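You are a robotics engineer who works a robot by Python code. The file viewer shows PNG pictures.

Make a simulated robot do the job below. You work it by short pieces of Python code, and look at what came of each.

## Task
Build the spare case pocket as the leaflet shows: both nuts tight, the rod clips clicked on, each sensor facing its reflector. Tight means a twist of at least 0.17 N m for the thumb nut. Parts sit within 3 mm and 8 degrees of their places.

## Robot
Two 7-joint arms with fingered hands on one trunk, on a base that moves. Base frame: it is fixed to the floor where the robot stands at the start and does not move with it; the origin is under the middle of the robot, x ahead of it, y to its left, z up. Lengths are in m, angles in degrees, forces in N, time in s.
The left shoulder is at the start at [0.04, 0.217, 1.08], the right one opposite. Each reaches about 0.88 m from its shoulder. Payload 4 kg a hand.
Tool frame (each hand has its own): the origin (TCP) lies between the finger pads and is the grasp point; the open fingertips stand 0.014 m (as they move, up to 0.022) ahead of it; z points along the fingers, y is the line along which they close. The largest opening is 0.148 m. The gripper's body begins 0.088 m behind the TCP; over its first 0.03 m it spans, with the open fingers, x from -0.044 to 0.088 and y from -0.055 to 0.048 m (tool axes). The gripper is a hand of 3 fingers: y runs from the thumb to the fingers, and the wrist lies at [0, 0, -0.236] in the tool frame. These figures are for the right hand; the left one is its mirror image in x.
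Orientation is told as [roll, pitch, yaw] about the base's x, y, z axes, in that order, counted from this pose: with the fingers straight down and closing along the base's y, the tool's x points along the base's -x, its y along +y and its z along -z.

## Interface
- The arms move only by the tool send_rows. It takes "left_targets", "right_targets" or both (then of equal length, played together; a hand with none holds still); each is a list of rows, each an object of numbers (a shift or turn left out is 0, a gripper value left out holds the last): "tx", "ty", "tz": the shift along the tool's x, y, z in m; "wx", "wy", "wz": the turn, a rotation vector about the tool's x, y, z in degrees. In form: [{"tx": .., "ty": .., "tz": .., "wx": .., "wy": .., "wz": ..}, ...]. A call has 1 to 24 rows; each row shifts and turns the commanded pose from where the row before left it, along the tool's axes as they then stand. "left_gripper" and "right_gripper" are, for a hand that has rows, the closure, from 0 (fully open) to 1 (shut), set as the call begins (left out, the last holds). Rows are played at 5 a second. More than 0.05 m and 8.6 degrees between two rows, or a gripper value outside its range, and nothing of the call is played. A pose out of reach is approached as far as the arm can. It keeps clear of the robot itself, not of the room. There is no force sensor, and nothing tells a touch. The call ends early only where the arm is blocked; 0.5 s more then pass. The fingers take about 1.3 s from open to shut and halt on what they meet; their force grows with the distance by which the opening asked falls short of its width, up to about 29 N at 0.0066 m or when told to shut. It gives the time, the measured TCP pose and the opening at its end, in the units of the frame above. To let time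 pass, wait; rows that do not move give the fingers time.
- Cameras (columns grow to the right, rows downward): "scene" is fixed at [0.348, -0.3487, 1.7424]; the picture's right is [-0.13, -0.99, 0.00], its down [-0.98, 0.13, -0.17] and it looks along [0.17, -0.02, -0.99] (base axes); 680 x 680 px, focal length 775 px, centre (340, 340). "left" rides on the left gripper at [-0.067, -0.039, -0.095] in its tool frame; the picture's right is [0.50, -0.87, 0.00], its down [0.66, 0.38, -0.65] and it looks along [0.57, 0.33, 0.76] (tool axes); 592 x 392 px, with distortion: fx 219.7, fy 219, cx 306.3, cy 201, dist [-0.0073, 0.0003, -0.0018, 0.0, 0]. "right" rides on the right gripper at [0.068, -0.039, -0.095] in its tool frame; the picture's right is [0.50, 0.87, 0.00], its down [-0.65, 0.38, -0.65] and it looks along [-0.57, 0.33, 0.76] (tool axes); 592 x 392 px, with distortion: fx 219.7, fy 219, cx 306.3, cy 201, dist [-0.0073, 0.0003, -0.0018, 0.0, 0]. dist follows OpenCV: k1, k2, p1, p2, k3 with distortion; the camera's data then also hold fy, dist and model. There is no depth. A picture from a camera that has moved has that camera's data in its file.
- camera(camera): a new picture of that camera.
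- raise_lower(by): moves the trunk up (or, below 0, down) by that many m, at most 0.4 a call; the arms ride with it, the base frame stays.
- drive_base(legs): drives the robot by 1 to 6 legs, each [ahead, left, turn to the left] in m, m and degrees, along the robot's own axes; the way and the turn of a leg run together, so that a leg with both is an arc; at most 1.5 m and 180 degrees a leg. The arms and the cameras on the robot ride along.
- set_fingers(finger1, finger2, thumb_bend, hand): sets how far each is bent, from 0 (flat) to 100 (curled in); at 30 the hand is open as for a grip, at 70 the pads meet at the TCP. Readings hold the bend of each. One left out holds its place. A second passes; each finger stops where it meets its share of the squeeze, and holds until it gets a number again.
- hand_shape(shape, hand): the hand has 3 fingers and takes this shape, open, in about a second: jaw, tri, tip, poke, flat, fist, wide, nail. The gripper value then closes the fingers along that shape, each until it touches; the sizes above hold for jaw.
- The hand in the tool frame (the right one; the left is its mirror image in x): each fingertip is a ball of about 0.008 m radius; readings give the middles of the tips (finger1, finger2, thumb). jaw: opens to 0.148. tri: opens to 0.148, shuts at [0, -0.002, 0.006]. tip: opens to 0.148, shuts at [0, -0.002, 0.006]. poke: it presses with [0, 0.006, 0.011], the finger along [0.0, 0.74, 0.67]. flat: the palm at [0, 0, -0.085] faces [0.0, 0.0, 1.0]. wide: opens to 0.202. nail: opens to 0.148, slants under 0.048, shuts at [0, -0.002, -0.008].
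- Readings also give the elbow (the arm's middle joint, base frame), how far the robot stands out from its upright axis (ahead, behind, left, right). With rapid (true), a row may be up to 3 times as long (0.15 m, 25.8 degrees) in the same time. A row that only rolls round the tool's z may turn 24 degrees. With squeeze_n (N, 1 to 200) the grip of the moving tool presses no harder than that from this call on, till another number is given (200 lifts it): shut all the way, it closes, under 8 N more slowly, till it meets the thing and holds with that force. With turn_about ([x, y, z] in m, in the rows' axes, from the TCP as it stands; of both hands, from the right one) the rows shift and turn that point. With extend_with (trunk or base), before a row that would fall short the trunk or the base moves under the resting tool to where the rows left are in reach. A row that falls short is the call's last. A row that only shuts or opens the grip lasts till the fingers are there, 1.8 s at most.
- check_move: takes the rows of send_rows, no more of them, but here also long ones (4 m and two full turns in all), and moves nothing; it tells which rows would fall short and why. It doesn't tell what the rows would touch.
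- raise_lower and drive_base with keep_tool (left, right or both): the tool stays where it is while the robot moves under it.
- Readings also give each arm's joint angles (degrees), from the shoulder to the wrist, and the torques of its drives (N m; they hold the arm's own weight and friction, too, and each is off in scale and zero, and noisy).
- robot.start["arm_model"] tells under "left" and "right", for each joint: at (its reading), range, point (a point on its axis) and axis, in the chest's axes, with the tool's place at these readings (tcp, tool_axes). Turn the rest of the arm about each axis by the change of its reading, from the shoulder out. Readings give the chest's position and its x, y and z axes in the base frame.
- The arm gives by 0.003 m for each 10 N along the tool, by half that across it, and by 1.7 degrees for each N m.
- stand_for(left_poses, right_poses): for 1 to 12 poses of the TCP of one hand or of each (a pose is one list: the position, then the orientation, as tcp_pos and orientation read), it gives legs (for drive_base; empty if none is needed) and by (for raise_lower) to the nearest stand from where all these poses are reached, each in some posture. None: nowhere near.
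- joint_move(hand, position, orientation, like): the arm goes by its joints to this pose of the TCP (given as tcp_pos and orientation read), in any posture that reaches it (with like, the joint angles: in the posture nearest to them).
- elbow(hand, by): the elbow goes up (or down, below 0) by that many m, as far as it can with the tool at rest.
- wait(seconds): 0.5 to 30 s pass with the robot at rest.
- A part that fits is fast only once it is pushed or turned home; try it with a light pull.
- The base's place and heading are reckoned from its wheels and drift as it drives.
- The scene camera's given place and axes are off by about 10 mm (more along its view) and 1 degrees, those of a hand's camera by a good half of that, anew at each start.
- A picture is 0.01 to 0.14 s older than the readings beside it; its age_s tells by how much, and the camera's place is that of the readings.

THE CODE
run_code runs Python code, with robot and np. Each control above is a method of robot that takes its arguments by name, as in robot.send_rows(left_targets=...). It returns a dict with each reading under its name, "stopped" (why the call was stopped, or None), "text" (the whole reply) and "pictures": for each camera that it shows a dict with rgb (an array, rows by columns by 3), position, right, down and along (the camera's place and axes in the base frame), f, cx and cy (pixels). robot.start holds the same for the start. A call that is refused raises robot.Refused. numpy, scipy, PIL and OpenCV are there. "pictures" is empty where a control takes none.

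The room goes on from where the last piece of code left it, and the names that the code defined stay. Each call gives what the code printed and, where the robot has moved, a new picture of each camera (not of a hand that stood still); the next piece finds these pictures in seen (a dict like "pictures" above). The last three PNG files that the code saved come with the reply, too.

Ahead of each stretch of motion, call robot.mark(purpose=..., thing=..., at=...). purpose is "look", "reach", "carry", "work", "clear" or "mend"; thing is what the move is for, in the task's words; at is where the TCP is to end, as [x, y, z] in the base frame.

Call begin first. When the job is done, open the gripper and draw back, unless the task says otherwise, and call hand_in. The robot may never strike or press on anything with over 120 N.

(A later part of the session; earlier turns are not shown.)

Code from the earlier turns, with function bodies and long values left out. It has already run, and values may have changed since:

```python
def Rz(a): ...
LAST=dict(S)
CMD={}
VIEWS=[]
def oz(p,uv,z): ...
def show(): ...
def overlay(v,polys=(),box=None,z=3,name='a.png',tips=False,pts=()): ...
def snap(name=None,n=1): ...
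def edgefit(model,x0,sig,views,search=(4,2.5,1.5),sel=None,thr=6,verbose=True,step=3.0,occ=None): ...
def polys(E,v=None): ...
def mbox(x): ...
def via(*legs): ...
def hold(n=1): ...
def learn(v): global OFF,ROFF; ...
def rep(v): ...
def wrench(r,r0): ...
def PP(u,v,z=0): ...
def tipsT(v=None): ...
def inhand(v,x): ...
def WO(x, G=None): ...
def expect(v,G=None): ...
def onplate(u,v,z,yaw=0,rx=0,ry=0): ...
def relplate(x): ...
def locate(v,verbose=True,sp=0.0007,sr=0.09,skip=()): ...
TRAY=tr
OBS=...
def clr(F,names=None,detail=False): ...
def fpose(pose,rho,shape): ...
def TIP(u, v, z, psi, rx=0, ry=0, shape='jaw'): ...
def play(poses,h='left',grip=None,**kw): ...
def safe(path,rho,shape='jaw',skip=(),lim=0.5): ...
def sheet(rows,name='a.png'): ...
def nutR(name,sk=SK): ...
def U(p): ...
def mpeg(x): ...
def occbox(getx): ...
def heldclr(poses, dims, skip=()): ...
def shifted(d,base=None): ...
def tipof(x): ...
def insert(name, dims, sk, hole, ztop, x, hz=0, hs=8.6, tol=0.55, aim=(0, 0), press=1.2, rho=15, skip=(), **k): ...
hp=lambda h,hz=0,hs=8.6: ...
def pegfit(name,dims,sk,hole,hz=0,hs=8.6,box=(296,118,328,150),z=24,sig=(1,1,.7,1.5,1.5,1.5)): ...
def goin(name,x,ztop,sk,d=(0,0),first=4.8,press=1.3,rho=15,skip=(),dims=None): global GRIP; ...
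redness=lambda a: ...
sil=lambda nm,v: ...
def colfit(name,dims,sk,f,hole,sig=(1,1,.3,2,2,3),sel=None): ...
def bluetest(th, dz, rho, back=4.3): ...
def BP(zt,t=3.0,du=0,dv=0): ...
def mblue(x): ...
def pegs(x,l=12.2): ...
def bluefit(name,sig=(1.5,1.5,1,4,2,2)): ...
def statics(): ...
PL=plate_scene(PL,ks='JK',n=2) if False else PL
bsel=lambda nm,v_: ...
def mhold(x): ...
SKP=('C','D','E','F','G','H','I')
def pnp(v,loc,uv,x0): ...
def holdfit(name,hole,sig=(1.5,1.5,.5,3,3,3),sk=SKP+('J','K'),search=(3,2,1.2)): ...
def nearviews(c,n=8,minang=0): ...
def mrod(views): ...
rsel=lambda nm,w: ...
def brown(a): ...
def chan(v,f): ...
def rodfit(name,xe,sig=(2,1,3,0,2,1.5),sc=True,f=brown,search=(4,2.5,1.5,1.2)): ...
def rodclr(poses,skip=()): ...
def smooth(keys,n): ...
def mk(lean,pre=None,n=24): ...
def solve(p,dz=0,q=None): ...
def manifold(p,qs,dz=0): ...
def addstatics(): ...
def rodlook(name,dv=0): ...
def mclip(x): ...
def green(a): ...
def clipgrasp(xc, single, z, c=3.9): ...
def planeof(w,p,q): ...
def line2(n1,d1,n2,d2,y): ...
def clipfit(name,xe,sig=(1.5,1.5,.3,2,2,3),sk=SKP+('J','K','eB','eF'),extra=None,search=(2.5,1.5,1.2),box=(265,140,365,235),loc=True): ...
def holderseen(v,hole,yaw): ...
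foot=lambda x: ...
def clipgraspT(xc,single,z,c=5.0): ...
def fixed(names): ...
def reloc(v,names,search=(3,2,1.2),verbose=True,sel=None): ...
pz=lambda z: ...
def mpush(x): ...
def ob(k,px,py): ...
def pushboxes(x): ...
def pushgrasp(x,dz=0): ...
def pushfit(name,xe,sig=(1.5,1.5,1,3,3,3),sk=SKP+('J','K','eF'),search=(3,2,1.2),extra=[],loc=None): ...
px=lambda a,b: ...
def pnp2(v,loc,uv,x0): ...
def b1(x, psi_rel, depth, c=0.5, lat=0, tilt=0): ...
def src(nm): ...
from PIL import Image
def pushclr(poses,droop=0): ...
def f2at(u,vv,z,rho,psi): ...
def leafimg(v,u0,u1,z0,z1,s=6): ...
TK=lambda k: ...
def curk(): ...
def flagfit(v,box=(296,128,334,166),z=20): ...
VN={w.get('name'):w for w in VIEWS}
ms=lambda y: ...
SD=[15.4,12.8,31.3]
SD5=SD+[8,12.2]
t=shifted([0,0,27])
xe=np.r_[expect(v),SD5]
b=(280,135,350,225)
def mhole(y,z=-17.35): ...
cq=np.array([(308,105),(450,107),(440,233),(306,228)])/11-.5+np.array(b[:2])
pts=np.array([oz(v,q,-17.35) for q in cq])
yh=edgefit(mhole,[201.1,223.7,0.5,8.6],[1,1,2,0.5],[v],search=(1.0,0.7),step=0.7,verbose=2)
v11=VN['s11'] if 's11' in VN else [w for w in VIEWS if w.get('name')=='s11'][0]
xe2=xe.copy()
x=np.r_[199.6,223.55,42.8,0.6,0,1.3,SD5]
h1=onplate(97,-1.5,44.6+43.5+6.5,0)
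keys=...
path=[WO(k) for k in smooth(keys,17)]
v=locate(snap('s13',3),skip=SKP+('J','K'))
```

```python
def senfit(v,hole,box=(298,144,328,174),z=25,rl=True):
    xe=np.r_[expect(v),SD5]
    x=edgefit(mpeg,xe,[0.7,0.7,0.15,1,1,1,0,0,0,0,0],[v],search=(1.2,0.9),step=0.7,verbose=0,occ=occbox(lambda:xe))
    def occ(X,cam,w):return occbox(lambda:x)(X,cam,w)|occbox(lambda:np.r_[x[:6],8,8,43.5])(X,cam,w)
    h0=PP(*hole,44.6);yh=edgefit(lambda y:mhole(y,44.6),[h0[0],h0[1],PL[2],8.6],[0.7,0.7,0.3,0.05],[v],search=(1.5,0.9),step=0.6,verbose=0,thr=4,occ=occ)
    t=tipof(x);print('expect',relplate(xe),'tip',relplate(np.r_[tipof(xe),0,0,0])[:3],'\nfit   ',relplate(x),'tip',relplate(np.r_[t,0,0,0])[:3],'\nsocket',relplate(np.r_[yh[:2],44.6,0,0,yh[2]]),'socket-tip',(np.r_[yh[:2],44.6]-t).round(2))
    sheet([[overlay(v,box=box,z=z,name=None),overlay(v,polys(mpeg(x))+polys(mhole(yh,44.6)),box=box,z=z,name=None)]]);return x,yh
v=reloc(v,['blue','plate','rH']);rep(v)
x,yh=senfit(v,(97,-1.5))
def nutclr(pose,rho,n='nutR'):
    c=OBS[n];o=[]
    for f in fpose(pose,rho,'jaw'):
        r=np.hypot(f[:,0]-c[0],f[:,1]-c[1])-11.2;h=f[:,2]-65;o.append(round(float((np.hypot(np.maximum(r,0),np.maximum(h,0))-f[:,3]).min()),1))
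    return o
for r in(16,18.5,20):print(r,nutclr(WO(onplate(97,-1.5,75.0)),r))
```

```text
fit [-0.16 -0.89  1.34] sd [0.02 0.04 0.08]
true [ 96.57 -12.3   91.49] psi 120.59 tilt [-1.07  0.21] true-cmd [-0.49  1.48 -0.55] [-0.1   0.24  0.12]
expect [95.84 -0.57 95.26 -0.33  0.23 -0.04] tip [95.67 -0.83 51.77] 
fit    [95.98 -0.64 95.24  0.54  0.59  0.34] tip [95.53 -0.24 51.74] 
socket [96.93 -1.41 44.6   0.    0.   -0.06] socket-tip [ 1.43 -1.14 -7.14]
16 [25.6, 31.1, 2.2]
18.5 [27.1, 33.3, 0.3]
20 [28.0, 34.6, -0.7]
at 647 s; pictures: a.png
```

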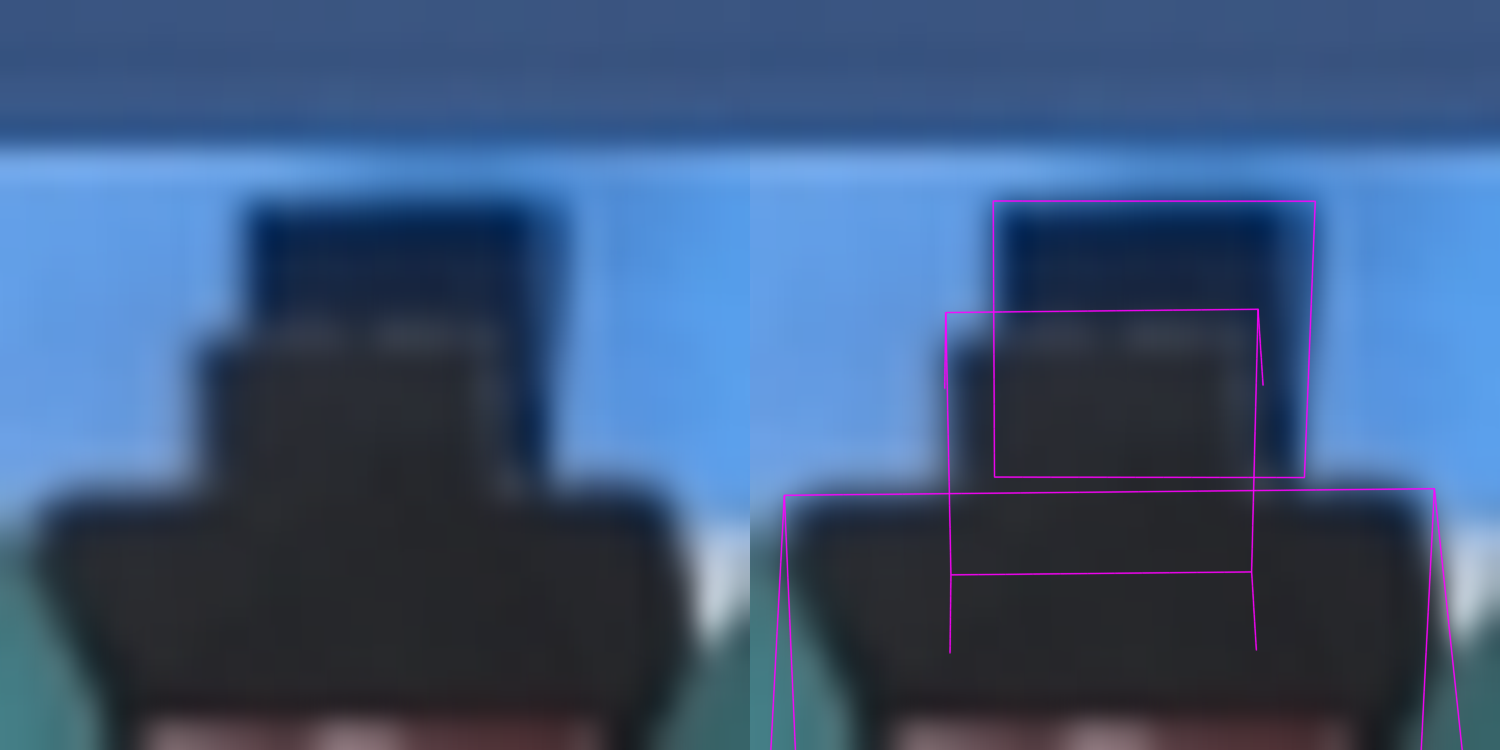

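```python
learn(v);xe=np.r_[expect(v),SD5];t=tipof(xe);d=np.r_[yh[:2],44.6+1.6]-t;print(d)
p=via((shifted(d),3))
robot.mark(purpose='carry',thing='sensor',at=[float(a) for a in p[-1][0]])
play(p);T0=LAST['left_joint torques']
v=reloc(snap('s14',3),['blue','plate','rH']);rep(v)
x,yh=senfit(v,(97,-1.5))
```

```text
[ 1.2687 -0.5581 -5.5651]
fit [ 0.18 -0.57 -0.02] sd [0.03 0.04 0.08]
true [ 98.43 -14.07  85.78] psi 120.47 tilt [-1.16  0.23] true-cmd [ 0.1   0.26 -0.7 ] [-0.19  0.25  0.01]
expect [97.66 -2.38 89.56 -0.42  0.25 -0.15] tip [97.47 -2.7  46.06] 
fit    [97.77 -2.38 89.53  0.5   1.5  -1.06] tip [96.64 -1.98 46.04] 
socket [96.73 -1.45 44.6   0.    0.    0.05] socket-tip [ 0.08  0.53 -1.44]
at 648 s; pictures: scene, left, a.png
```

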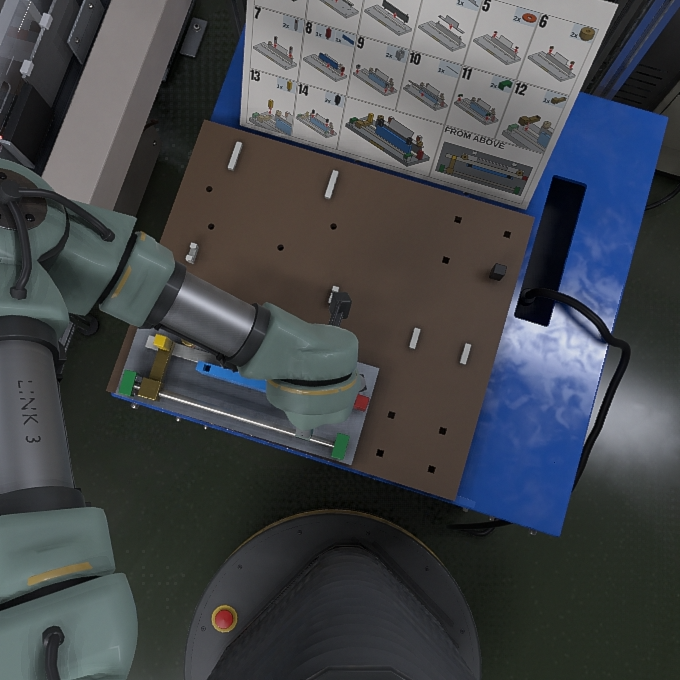

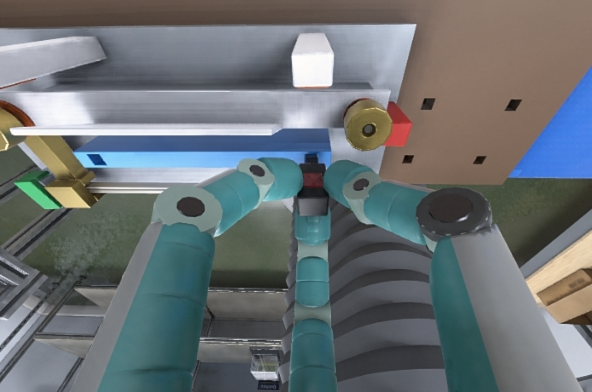

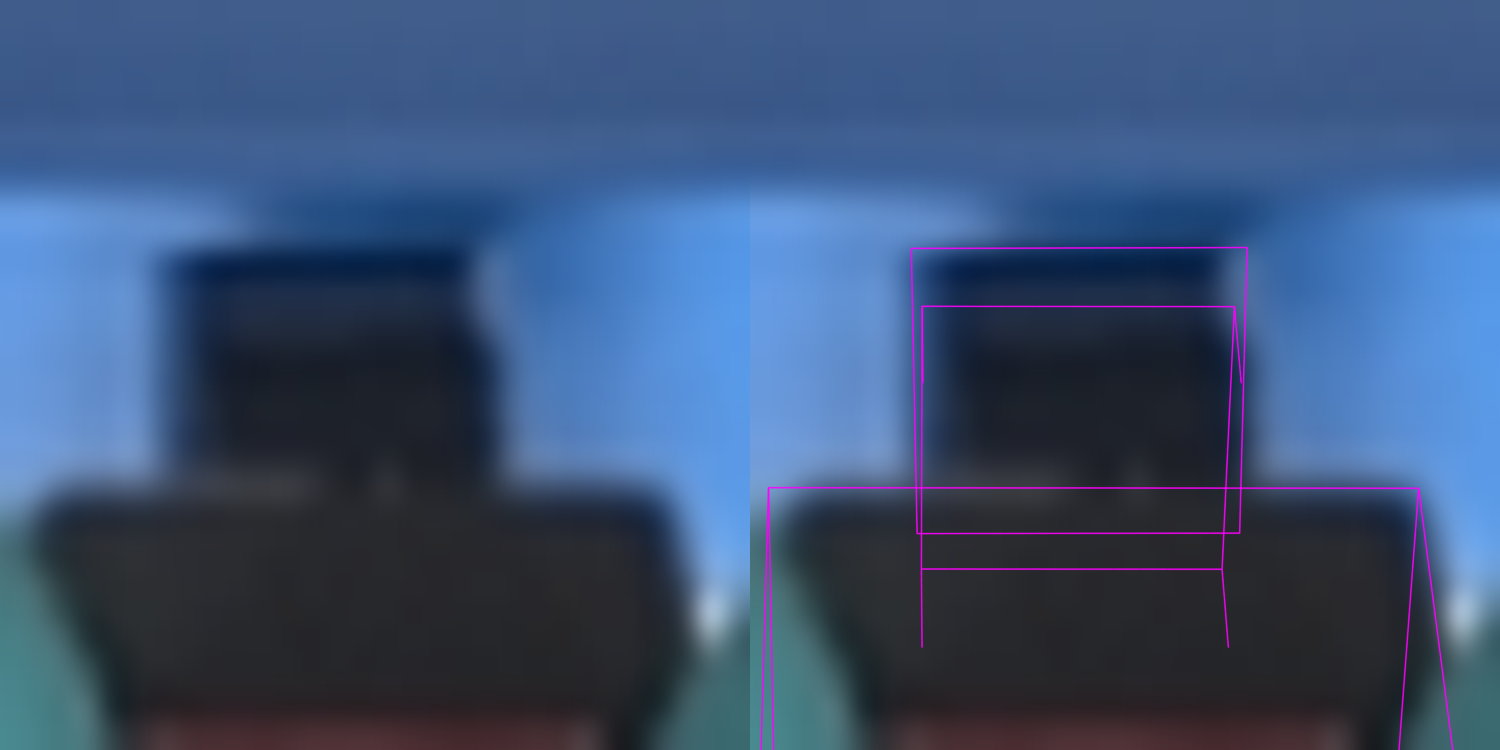

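```python
play([shifted([-0.75,1.05,-0.4])]);T0=LAST['left_joint torques']
v=reloc(snap('s15',3),['blue','plate','rH']);rep(v)
x,yh=senfit(v,(97,-1.5))
```

```text
fit [ 0.36 -0.21  0.83] sd [0.03 0.04 0.08]
true [ 97.84 -12.3   84.59] psi 120.53 tilt [-1.06  0.21] true-cmd [ 0.26  0.98 -1.49] [-0.1   0.24  0.06]
expect [97.11 -0.6  88.36 -0.33  0.23 -0.1 ] tip [96.94 -0.85 44.86] 
fit    [97.15 -0.6  88.35  0.56  0.78 -0.2 ] tip [96.56 -0.17 44.85] 
socket [96.73 -1.5  44.6   0.    0.    0.03] socket-tip [ 0.2  -1.33 -0.25]
at 649 s; pictures: scene, a.png
```

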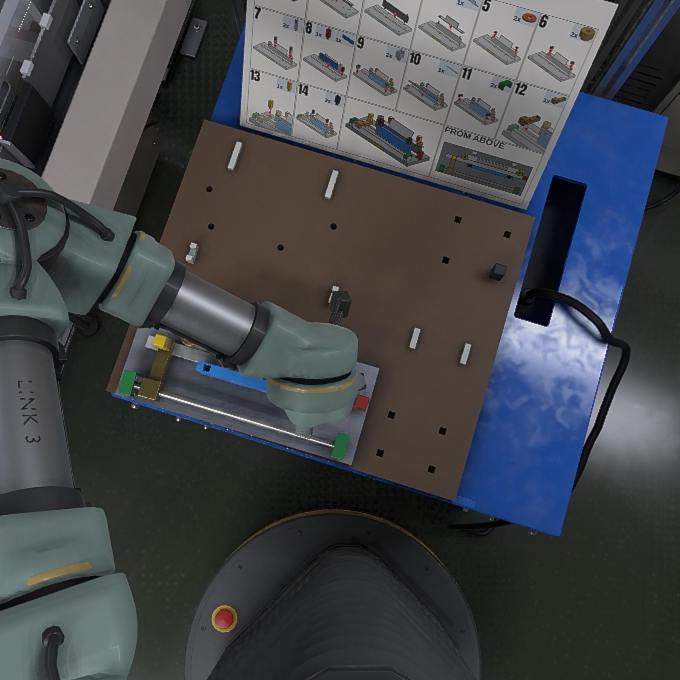

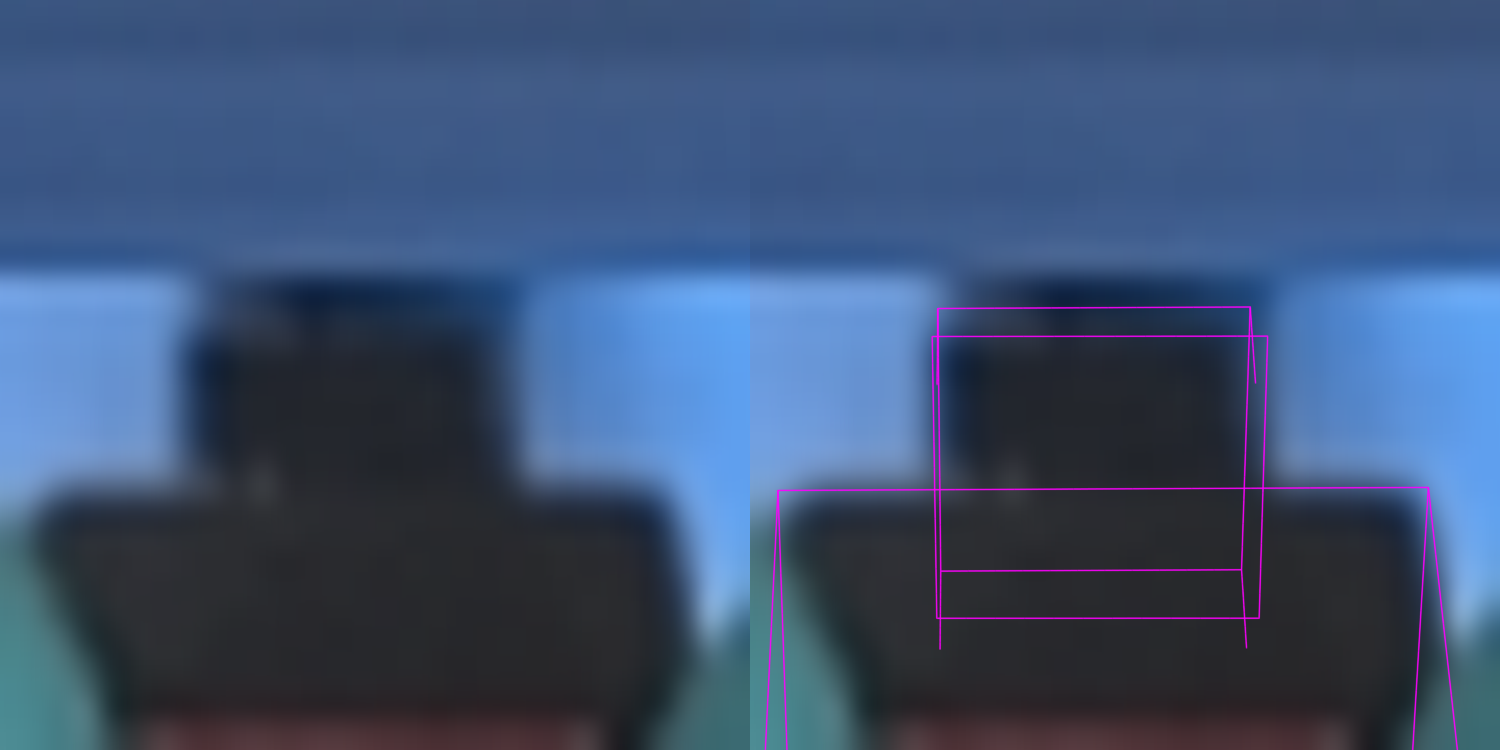

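```python
robot.mark(purpose='carry',thing='sensor',at=[float(a) for a in shifted([0,-0.5,-13])[0]])
play([shifted([-0.05,-0.45,-0.1])]+via((shifted([-0.05,-0.5,-1.2]),2),(shifted([-0.05,-0.5,-4.2]),1.6)));print(wrench(LAST,T0)[0]);show()
v=reloc(snap('s16',2),['blue','plate','rH']);rep(v);e=expect(v)
xx=edgefit(mbox,np.r_[e,SD],[1,1,1,2,2,2,0,0,0],[v],search=(2.5,1.2),step=0.7,verbose=0);print(relplate(e),relplate(xx))
b=(280,135,350,225);sheet([[overlay(v,box=b,z=10,name=None),overlay(v,polys(mbox(np.r_[e,SD])),box=b,z=10,name=None)]])
```

```text
[ 1.3 -0.2 -0.7]
shape jaw w 0.0147 bend [66.0, 67.0, 66.0] tips [[-13.3, 7.9, 4.2], [11.4, 7.7, 6.4], [0.4, -15.2, 5.5]]
fit [0.85 0.51 1.21] sd [0.02 0.04 0.06]
true [ 97.54 -13.08  80.73] psi 120.59 tilt [-1.07  0.1 ] true-cmd [ 0.01  0.7  -1.15] [-0.11  0.13  0.13]
[96.79 -1.38 84.5  -0.34  0.12 -0.04] [97.12 -3.37 82.06  1.5   0.65 -0.04]
at 650 s; pictures: scene, left, a.png
```

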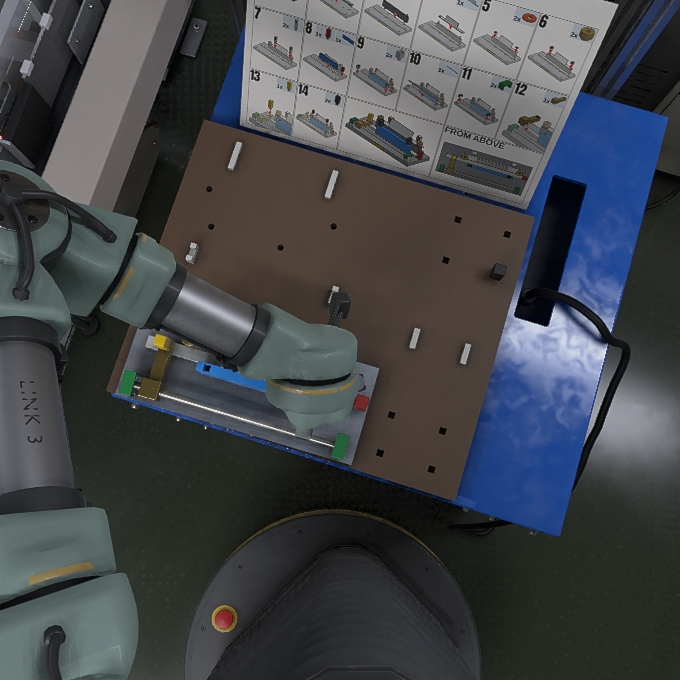

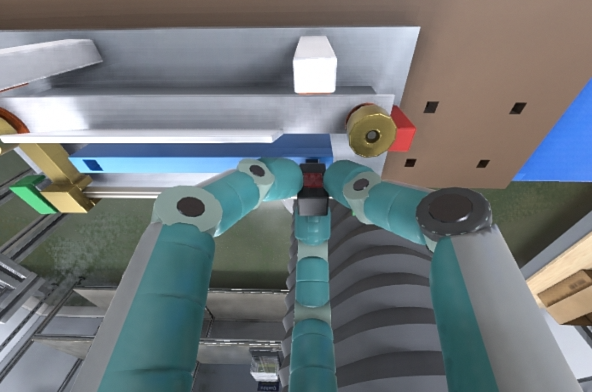

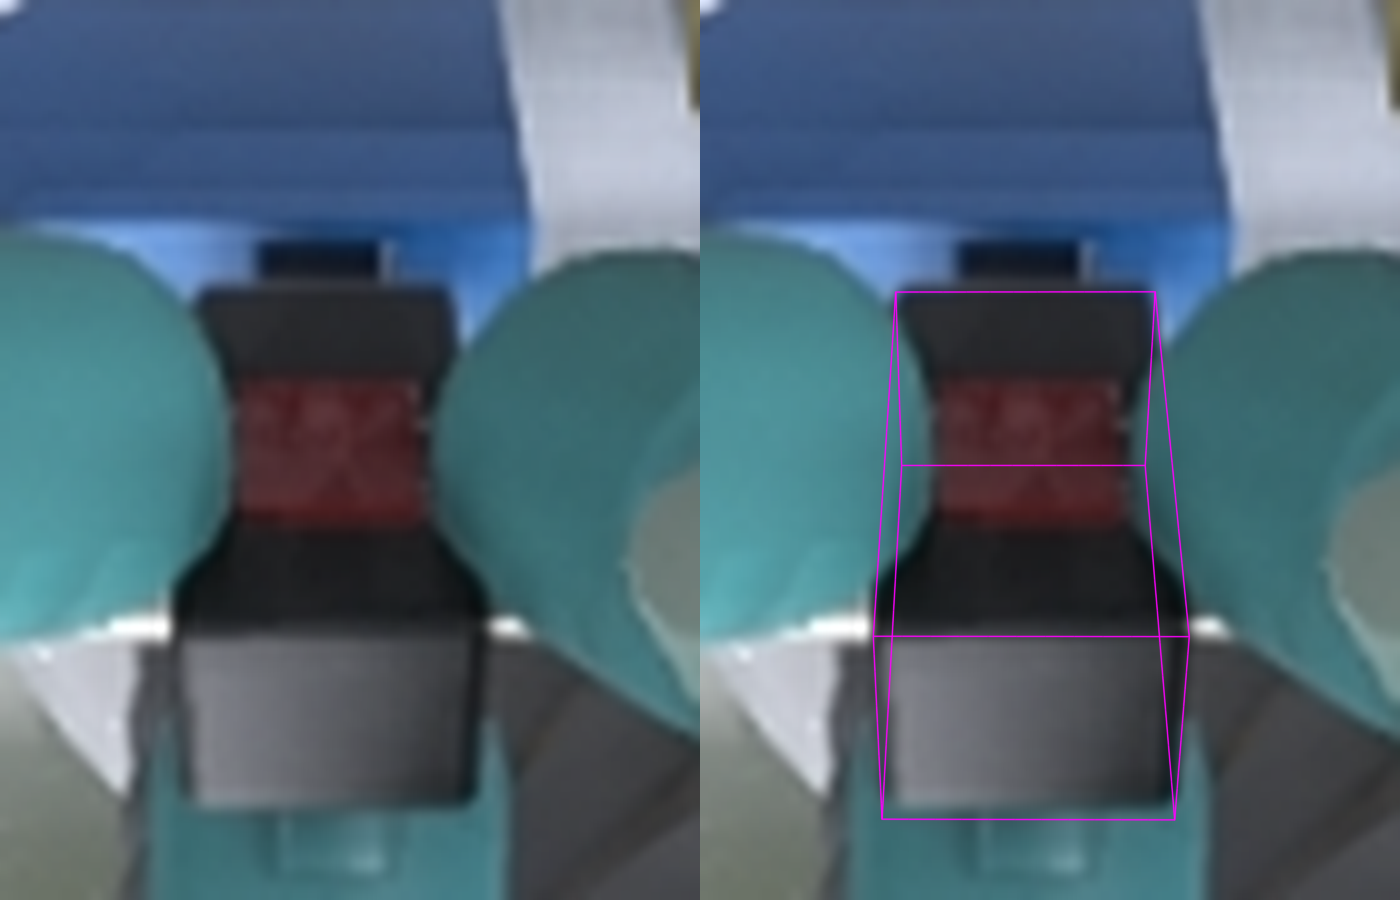

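```python
learn(v);p=via((shifted([0,0,75.9-1.5-e[2]]),2.6));safe(p,16,skip=('nutR',));print(nutclr(p[-1],16))
robot.mark(purpose='work',thing='sensor',at=[float(a) for a in p[-1][0]])
play(p);print(wrench(LAST,T0)[0]);show()
v=reloc(snap('s17',2),['blue','plate','rH']);rep(v);e=expect(v);print(relplate(e))
sheet([[overlay(v,box=b,z=10,name=None),overlay(v,polys(mbox(np.r_[onplate(96.8,-1.5,75.9),SD]))+polys(fixed(['blue'])),box=b,z=10,name=None)]])
```

```text
clear {'flange': 5.2, 'dark': 15.9, 'guide': 12.7, 'blueP': 12.7} rows 4 ['every row is in reach']
[25.7, 31.2, 1.9]
[ 0.1  0.2 -0.8]
shape jaw w 0.0147 bend [66.0, 67.0, 66.0] tips [[-13.3, 7.9, 4.2], [11.4, 7.7, 6.4], [0.4, -15.2, 5.5]]
fit [-0.02 -0.03  0.13] sd [0.02 0.03 0.06]
true [ 97.47 -13.28  72.9 ] psi 120.57 tilt [-0.99  0.09] true-cmd [-0.05  0.5   1.12] [-0.03  0.12  0.1 ]
[96.72 -1.58 76.67 -0.26  0.11 -0.06]
at 651 s; pictures: scene, left, a.png
```

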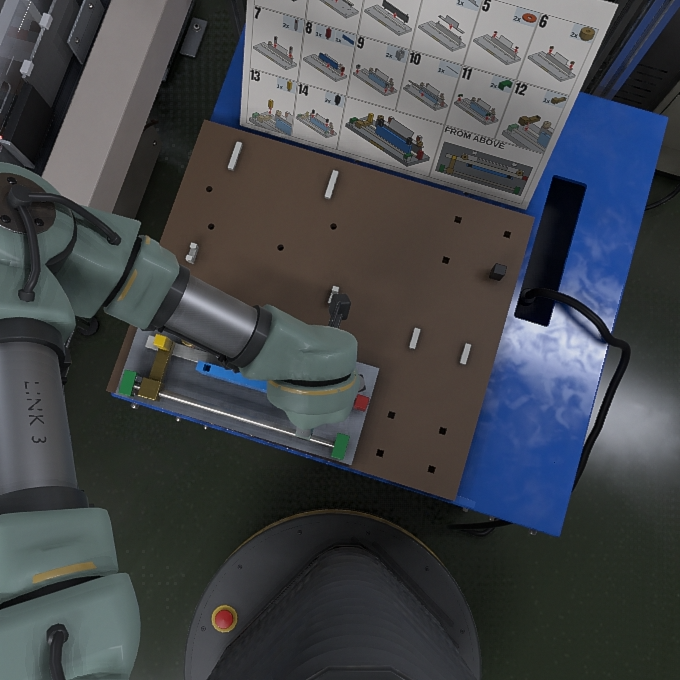

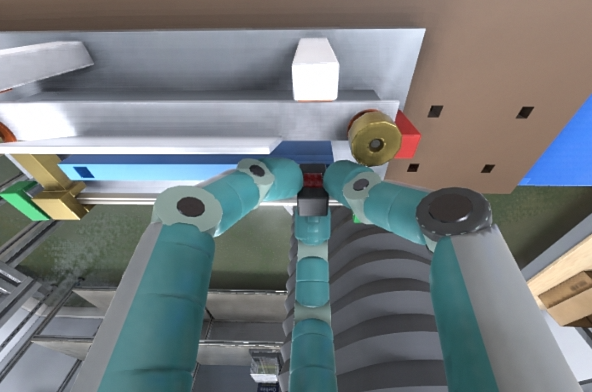

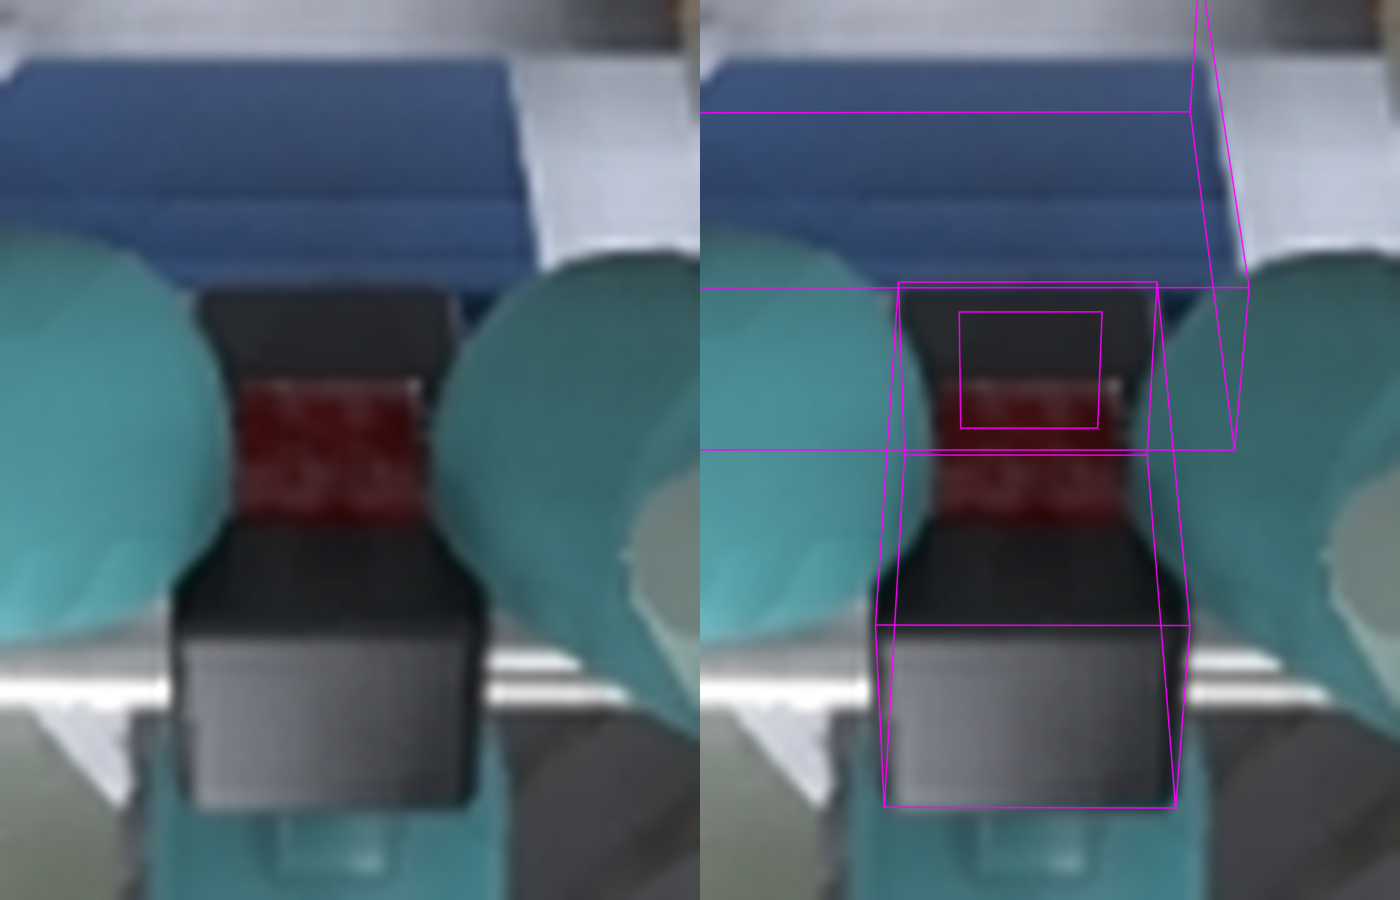

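```python
play([shifted([0,0,-1.5])]);print(wrench(LAST,T0)[0]);show()
v=reloc(snap('s18',2),['blue','plate','rH']);rep(v);e=expect(v);print(relplate(e))
sheet([[overlay(VIEWS[-2],box=b,z=10,name=None),overlay(v,box=b,z=10,name=None)]])
```

```text
[ 2.  -0.4 -6.4]
shape jaw w 0.0151 bend [66.0, 67.0, 66.0] tips [[-13.3, 7.9, 4.2], [11.4, 7.7, 6.4], [0.3, -13.8, 5.2]]
fit [-0.07 -0.39  0.14] sd [0.02 0.04 0.06]
true [ 97.57 -13.21  72.46] psi 120.58 tilt [-0.9   0.06] true-cmd [0.04 0.57 2.18] [0.06 0.09 0.11]
[96.81 -1.52 76.22 -0.17  0.08 -0.05]
at 651 s; pictures: scene, a.png
```

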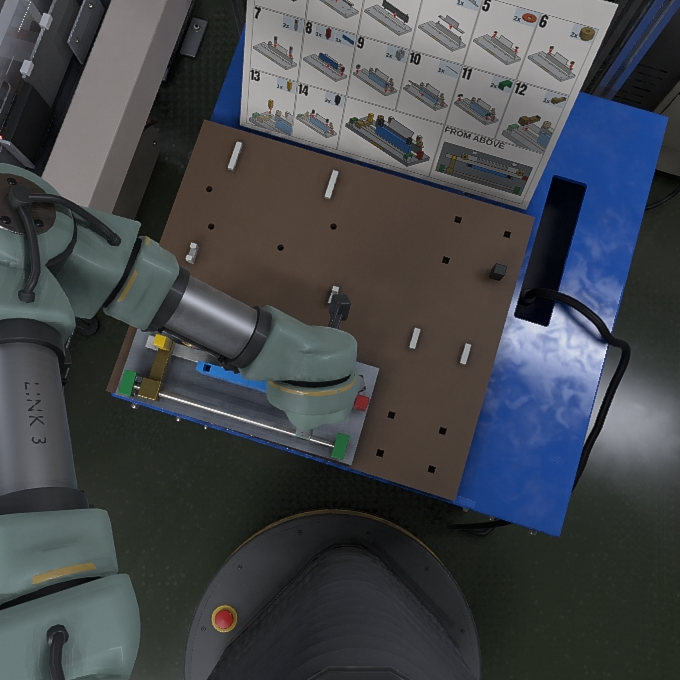

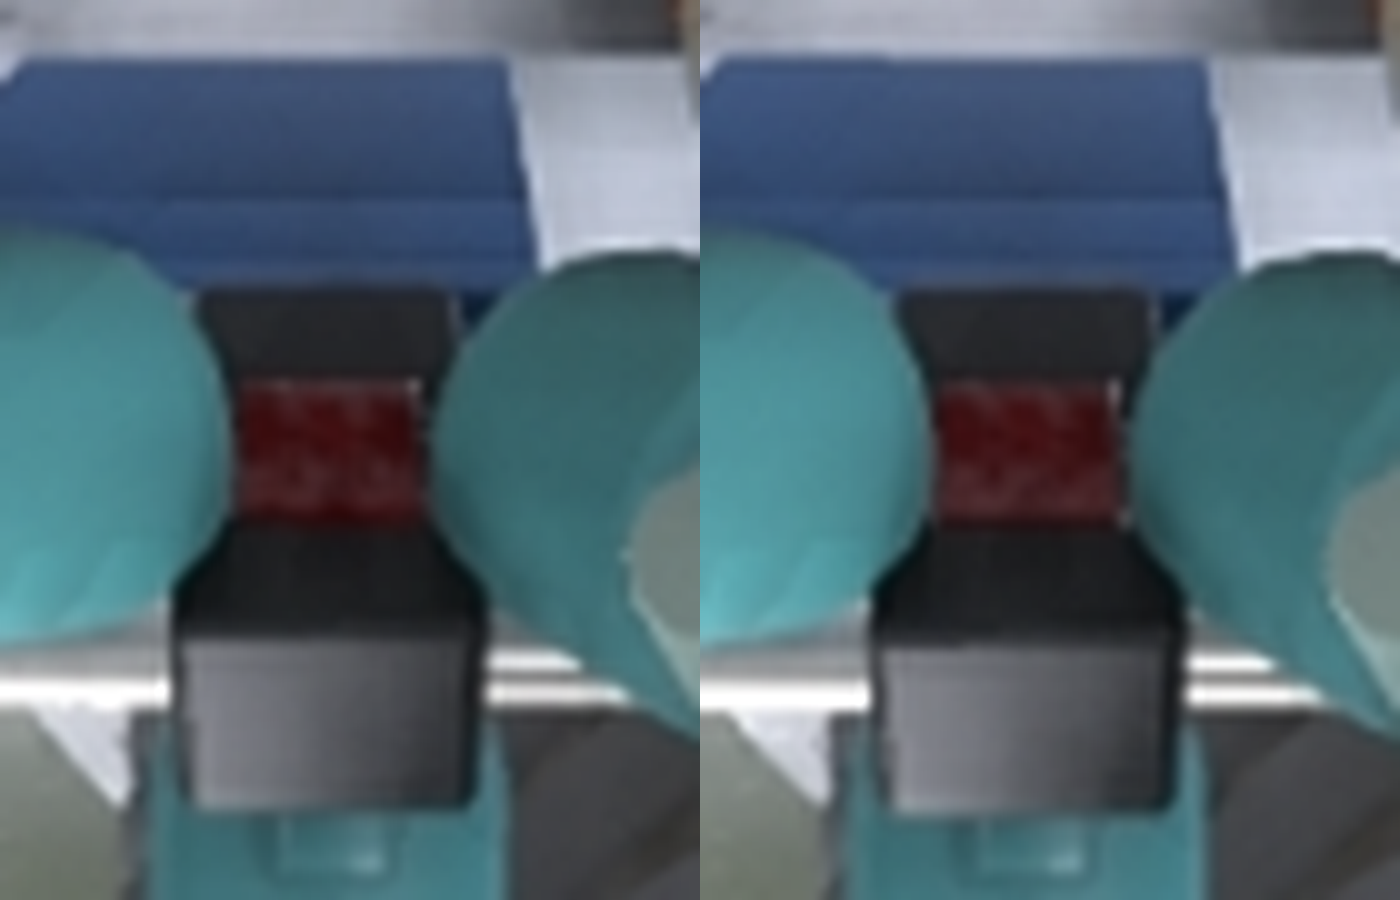

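```python
OBS['sR']=np.r_[onplate(96.8,-1.5,76),15.4,12.4,31.4]
robot.mark(purpose='clear',thing='sensor',at=[float(a) for a in shifted([0,0,25])[0]])
play([shifted([0,0,2.9])])
play(hold(1),grip=0.855);show()
play(via((shifted([0,0,8]),8),(shifted([0,0,22]),14)))
v=reloc(snap('s19',2),['blue','plate','rH']);rep(v)
xx=edgefit(mbox,OBS['sR'],[1,1,0.5,2,2,2,0,0.5,0],[v],search=(2.5,1.2),step=0.7,verbose=0);print(relplate(xx),xx[6:])
b=(265,110,365,215);sheet([[overlay(v,box=b,z=8,name=None),overlay(v,polys(mbox(xx))+polys(fixed(['blue'])),box=b,z=8,name=None)]])
```

```text
shape jaw w 0.021 bend [65.0, 64.0, 64.0] tips [[-15.1, 8.8, 6.0], [15.9, 8.8, 6.0], [-1.0, -18.0, 6.4]]
fit [-0.33 -0.26 -0.12] sd [0.02 0.04 0.08]
true [ 98.25 -12.95  94.14] psi 120.62 tilt [-0.84  0.09] true-cmd [ 0.72  0.84 -1.05] [0.12 0.12 0.15]
[96.79 -1.67 76.63  1.56  0.3  -0.28] [15.4    12.0956 31.4   ]
at 654 s; pictures: scene, left, a.png
```

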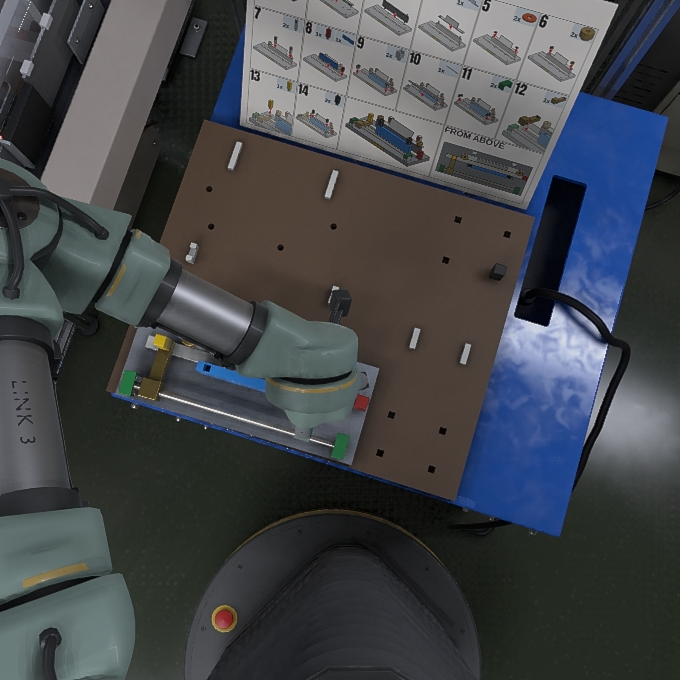

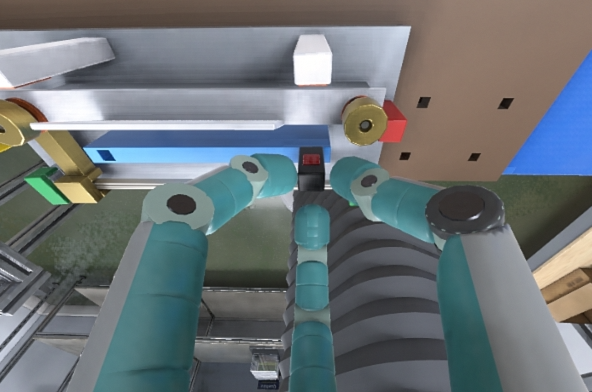

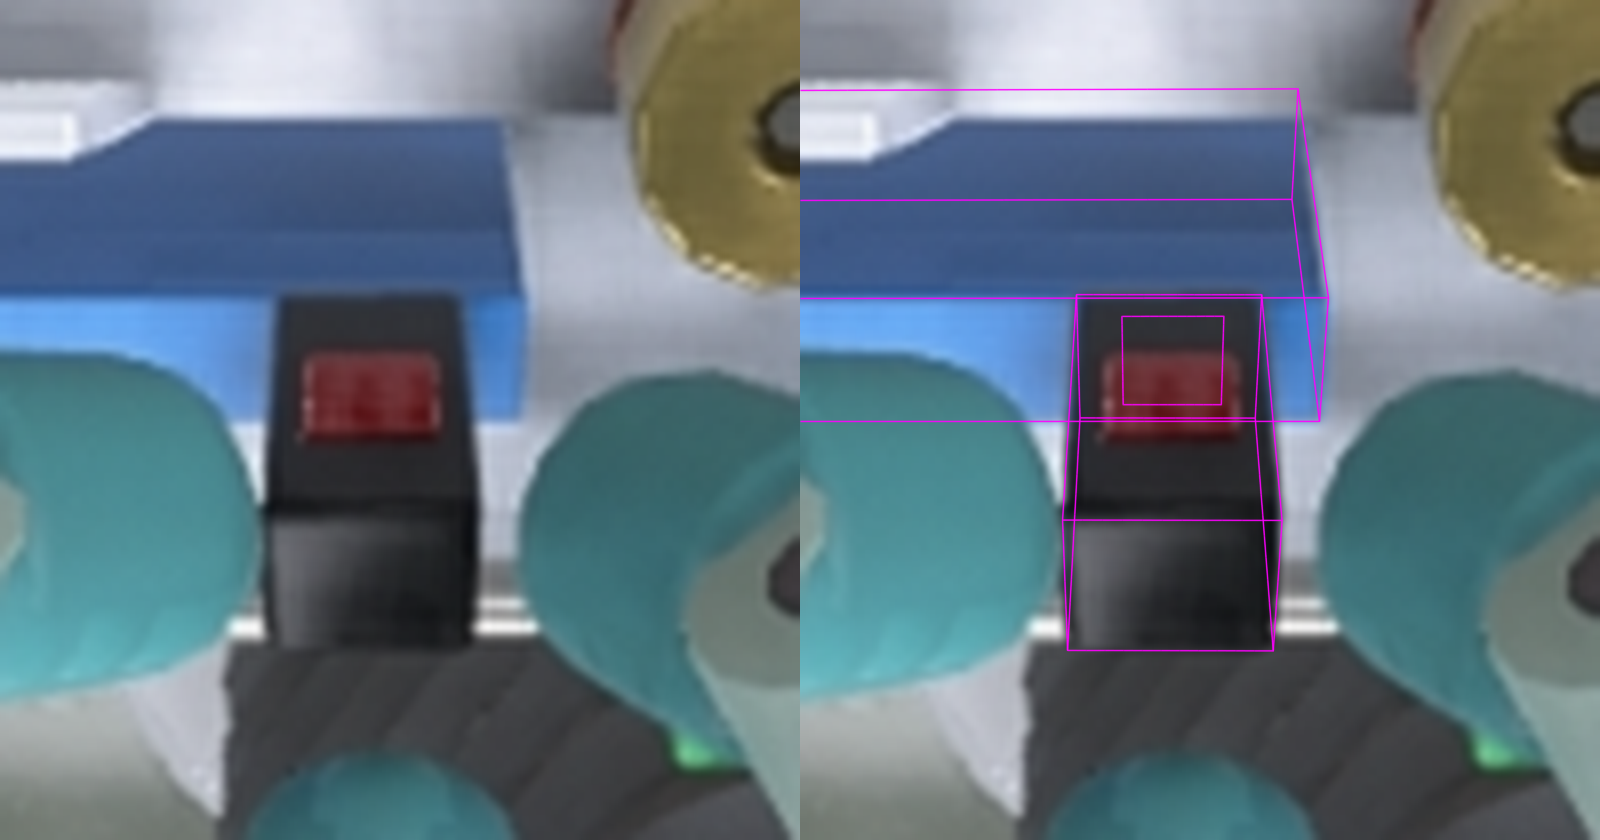

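```python
OFF=np.array([0.8,0.5,-1.3]);k0=curk();print(k0);s2=OBS['s2']
keys=[k0,k0+[10,12,14,0,0,0],np.r_[160,75,104,0,0,120.5],np.r_[248,198,66,0,0,120.5],np.r_[s2[0],s2[1]+2.3,28,0,0,120.5]]
path=[TK(k) for k in smooth(keys,15)]
print(np.round([np.linalg.norm(b[0]-a[0])*1e3 for a,b in zip([CMD['left']]+path[:-1],path)],0))
safe(path,23.5)
robot.mark(purpose='reach',thing='sensor',at=[float(t) for t in path[-1][0]])
play(path,grip=0.79);show();print(LAST['left_joint angles'])
TRAY['t11']=np.array([201.04,223.94,-17.4])
v=locate(snap('s20',3),skip=SKP+('J','K'));rep(v)
SD=[15.4,12.2,31.6];SD5=SD+[8,12.2]
y2=edgefit(ms,[271.1,224.3,0.4,15.4,12.2,31.6],[1,1,2,0.3,0.3,0.3],[v],search=(2.5,1.2),step=0.8,verbose=2)
b=(255,110,365,230)
sheet([[overlay(v,box=b,z=7,name=None),overlay(v,polys(ms(y2)),box=b,z=7,name=None)]])
```

```text
[ 98.316  -13.3902  88.2855  -1.0716   0.1018 120.5903]
[11. 13. 18. 23. 26. 27. 29. 30. 29. 27. 24. 20. 19. 16. 11.]
clear {'flange': 11.5, 's2': 12.3, 'nutR': 18.2, 'rH': 23.1, 'sR': 12.3} rows 15 ['every row is in reach']
shape jaw w 0.0311 bend [62.0, 62.0, 62.0] tips [[-19.7, 11.5, 6.5], [20.0, 11.6, 6.0], [0.1, -24.0, 6.3]]
[65.6, 25.0, -97.6, 44.0, -113.1, 72.2, -30.6]
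s20 {'t5': 0.05, 't6': 0.13, 't7': 0.76, 't10': 0.7, 't11': 0.59} eF(4)-0.24 eR(22)0.00 eB(25)-0.05 d [ 0.32 -0.36 -0.21] sd [0.1  0.09 0.25]
true [271.17 227.05  33.34] psi 120.46 tilt [ 0.22 -0.09] true-cmd [ 0.84  0.96 -1.56] [0.11 0.04 0.09]
fit [271.02 224.43   0.55  15.51  12.66  31.92] sd [0.03 0.1  0.38 0.06 0.14 0.19]
  s20:v-z+(19)-0.05 s20:v+z-(19)0.07 s20:v+z+(19)0.20 s20:u-z+(15)0.07 s20:u+z+(15)-0.06 s20:u-v+(39)0.07 s20:u+v+(39)-0.05
at 658 s; pictures: scene, left, a.png
```

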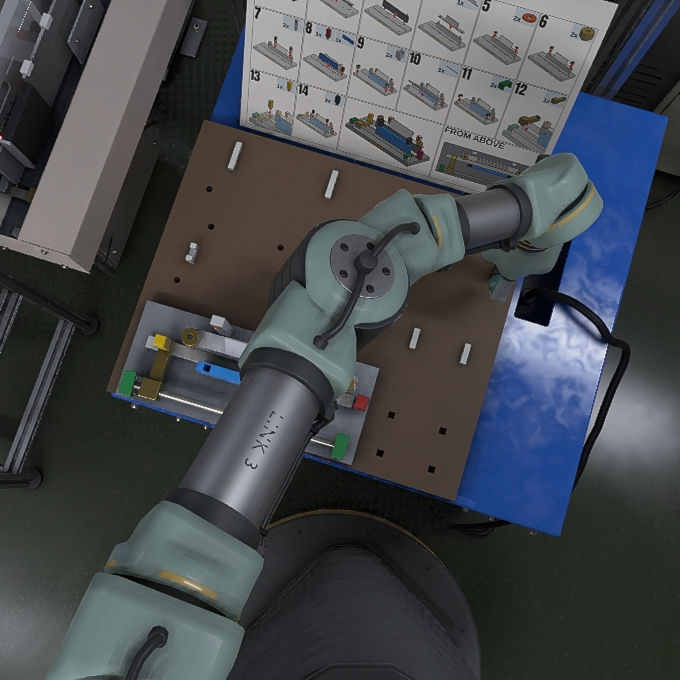

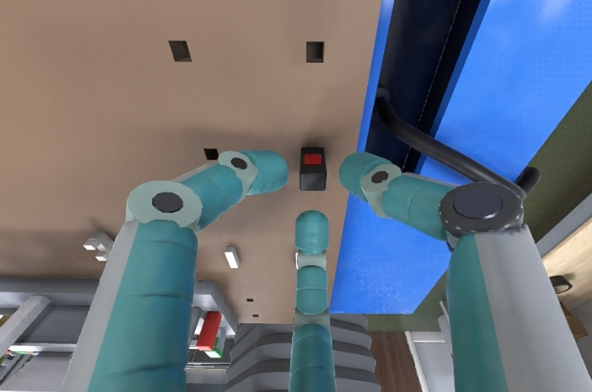

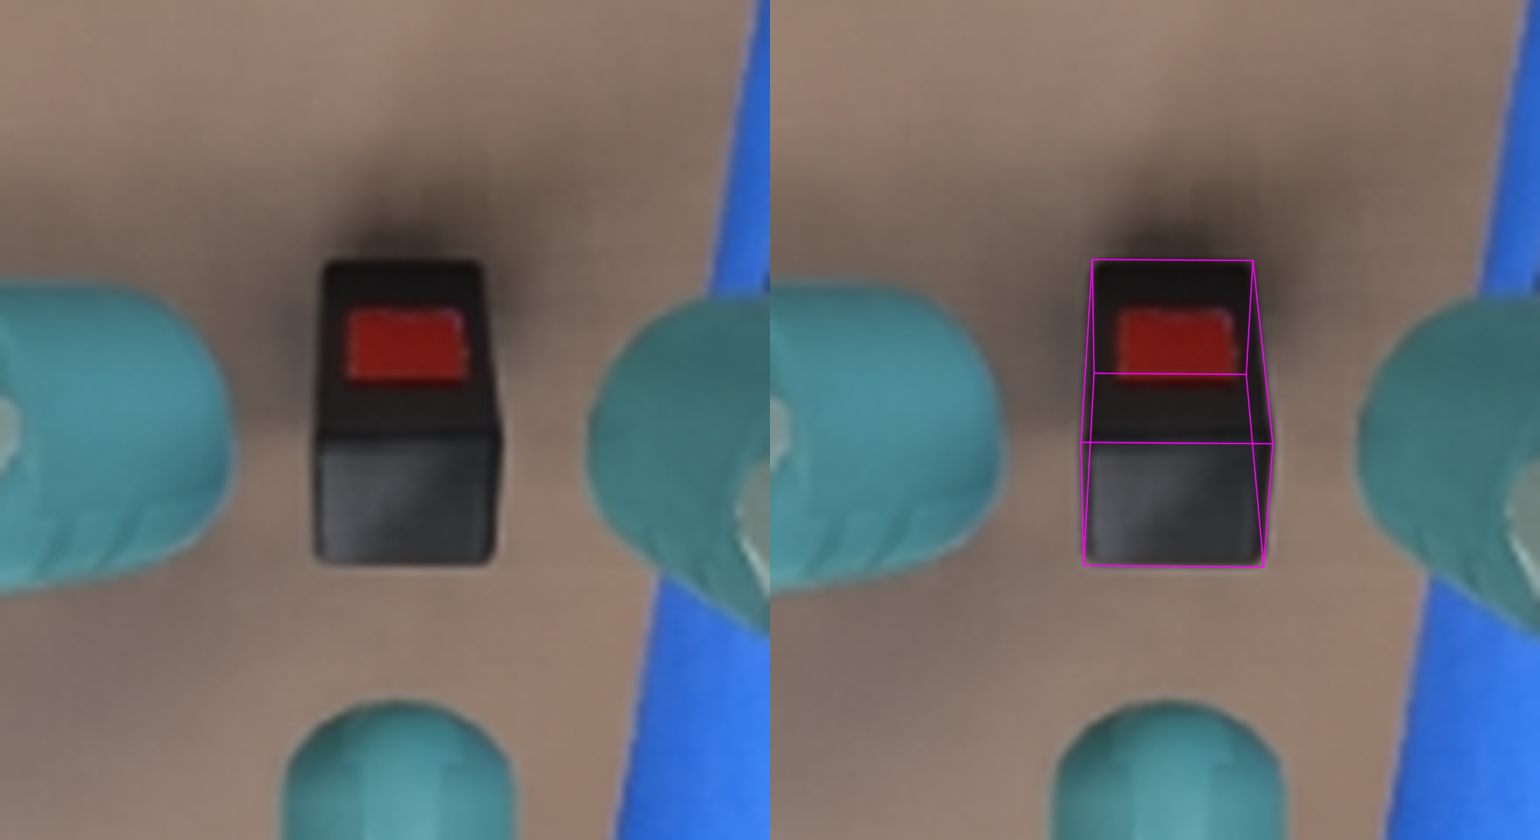

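```python
learn(v);OFF=np.array([0.9,0.8,-2.0]);SD=[15.4,12.6,31.7];SD5=SD+[8,12.2]
OBS['s2']=np.r_[y2[:2],14.35,0,0,0.5,SD]
gq=TIP(y2[0],y2[1]+2.3,14.35-7,120.5)
p=safe(via((shifted([0,0,10],gq),12),(gq,5)),23.5)
robot.mark(purpose='reach',thing='sensor',at=[float(t) for t in gq[0]])
play(p);play(hold(1),grip=1.0,squeeze_n=10);show()
v21=locate(snap('s21',2),skip=SKP+('J','K'));rep(v21)
x=edgefit(mbox,OBS['s2'],[1,1,0.3,1,1,1.5,0,0,0],[v21],search=(3,2,1.2),step=0.8,verbose=1)
assert np.abs(x[:2]-y2[:2]).max()<2 and LAST['left_opening']>0.011 if 'left_opening' in LAST else True
GRIP=inhand(v21,x);OBS.pop('s2')
t=shifted([0,0,29])
robot.mark(purpose='carry',thing='sensor',at=[float(a) for a in t[0]])
play(via((shifted([0,0,4]),4),(shifted([0,0,15]),5.5),(t,14)));show()
v=locate(snap('s22',3),skip=SKP+('J','K'));rep(v);xe=np.r_[expect(v),SD5]
yh=edgefit(mhole,[y2[0],y2[1],0.3,8.6],[1,1,2,0.5],[v],search=(1.3,0.8),step=0.7,verbose=1)
print('tip in hand if centred in the hole at the grasp',inhand(v21,np.r_[yh[:2],-17.35-12.2+0.4,0,0,0])[0].round(2))
x=edgefit(mpeg,xe,[1,1,0.3,1,1,1.5,0,0,0,0,0],[v],search=(1.3,0.9),step=0.8,verbose=2,occ=occbox(lambda:xe));print('tip in hand',inhand(v,np.r_[tipof(x),0,0,0])[0].round(2),'top',inhand(v,x)[0].round(2))
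b=(280,135,350,225)
sheet([[overlay(v21,box=b,z=8,name=None),overlay(v,box=b,z=8,name=None),overlay(v,polys(mpeg(x))+polys(mhole(yh)),box=b,z=8,name=None)]])
```

```text
clear {'s2': 6.8} rows 3 ['every row is in reach']
shape jaw w 0.0147 bend [66.0, 67.0, 66.0] tips [[-13.8, 8.4, 6.7], [12.5, 7.3, 5.8], [0.1, -15.1, 6.2]]
s21 {'t5': 0.06, 't6': 0.11, 't7': 0.68, 't10': 0.51, 't11': 0.04} eF(4)-0.11 eR(23)0.01 eB(24)-0.02 d [-0.38  0.04  0.24] sd [0.09 0.07 0.2 ]
true [270.76 225.63  13.85] psi 120.50 tilt [ 0.16 -0.13] true-cmd [ 0.63 -0.3  -1.1 ] [ 0.28 -0.09  0.09]
fit [269.99 223.81  14.72   0.13  -0.89   1.22  15.4   12.6   31.7 ] sd [0.05 0.21 0.26 0.26 0.22 0.73 0.   0.   0.  ]
shape jaw w 0.0148 bend [66.0, 67.0, 66.0] tips [[-13.8, 8.4, 6.7], [12.5, 7.3, 5.8], [0.1, -15.1, 6.2]]
s22 {'t5': 0.16, 't6': 0.23, 't7': 0.3, 't10': 0.34, 't11': 0.12} eR(24)0.06 eB(30)0.05 d [0.97 0.74 0.92] sd [0.12 0.1  0.28]
true [271.34 225.9   43.33] psi 120.56 tilt [ 0.12 -0.15] true-cmd [ 1.21 -0.03 -0.62] [ 0.23 -0.1   0.15]
fit [270.92 224.49   0.41   8.93] sd [0.04 0.05 0.84 0.06]
tip in hand if centred in the hole at the grasp [ 1.12  0.59 43.  ]
fit [270.49 224.69  44.84  -0.84  -0.79   1.47  15.4   12.6   31.7    8.    12.2 ] sd [0.04 0.19 0.22 0.17 0.12 0.53 0.   0.   0.   0.   0.  ]
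  s22:v+z-(10)0.27 s22:v+z+(18)-0.12 s22:u-z+(14)0.20 s22:u+z+(11)-0.10 s22:u-v+(4)-0.13 s22:u+v+(11)0.17 s22:pv+z-(9)-0.22 s22:pu-v+(4)0.34 s22:pu+v+(4)-0.41
tip in hand [ 1.49  1.27 42.37] top [ 0.61  1.34 -1.52]
at 662 s; pictures: scene, left, a.png
```

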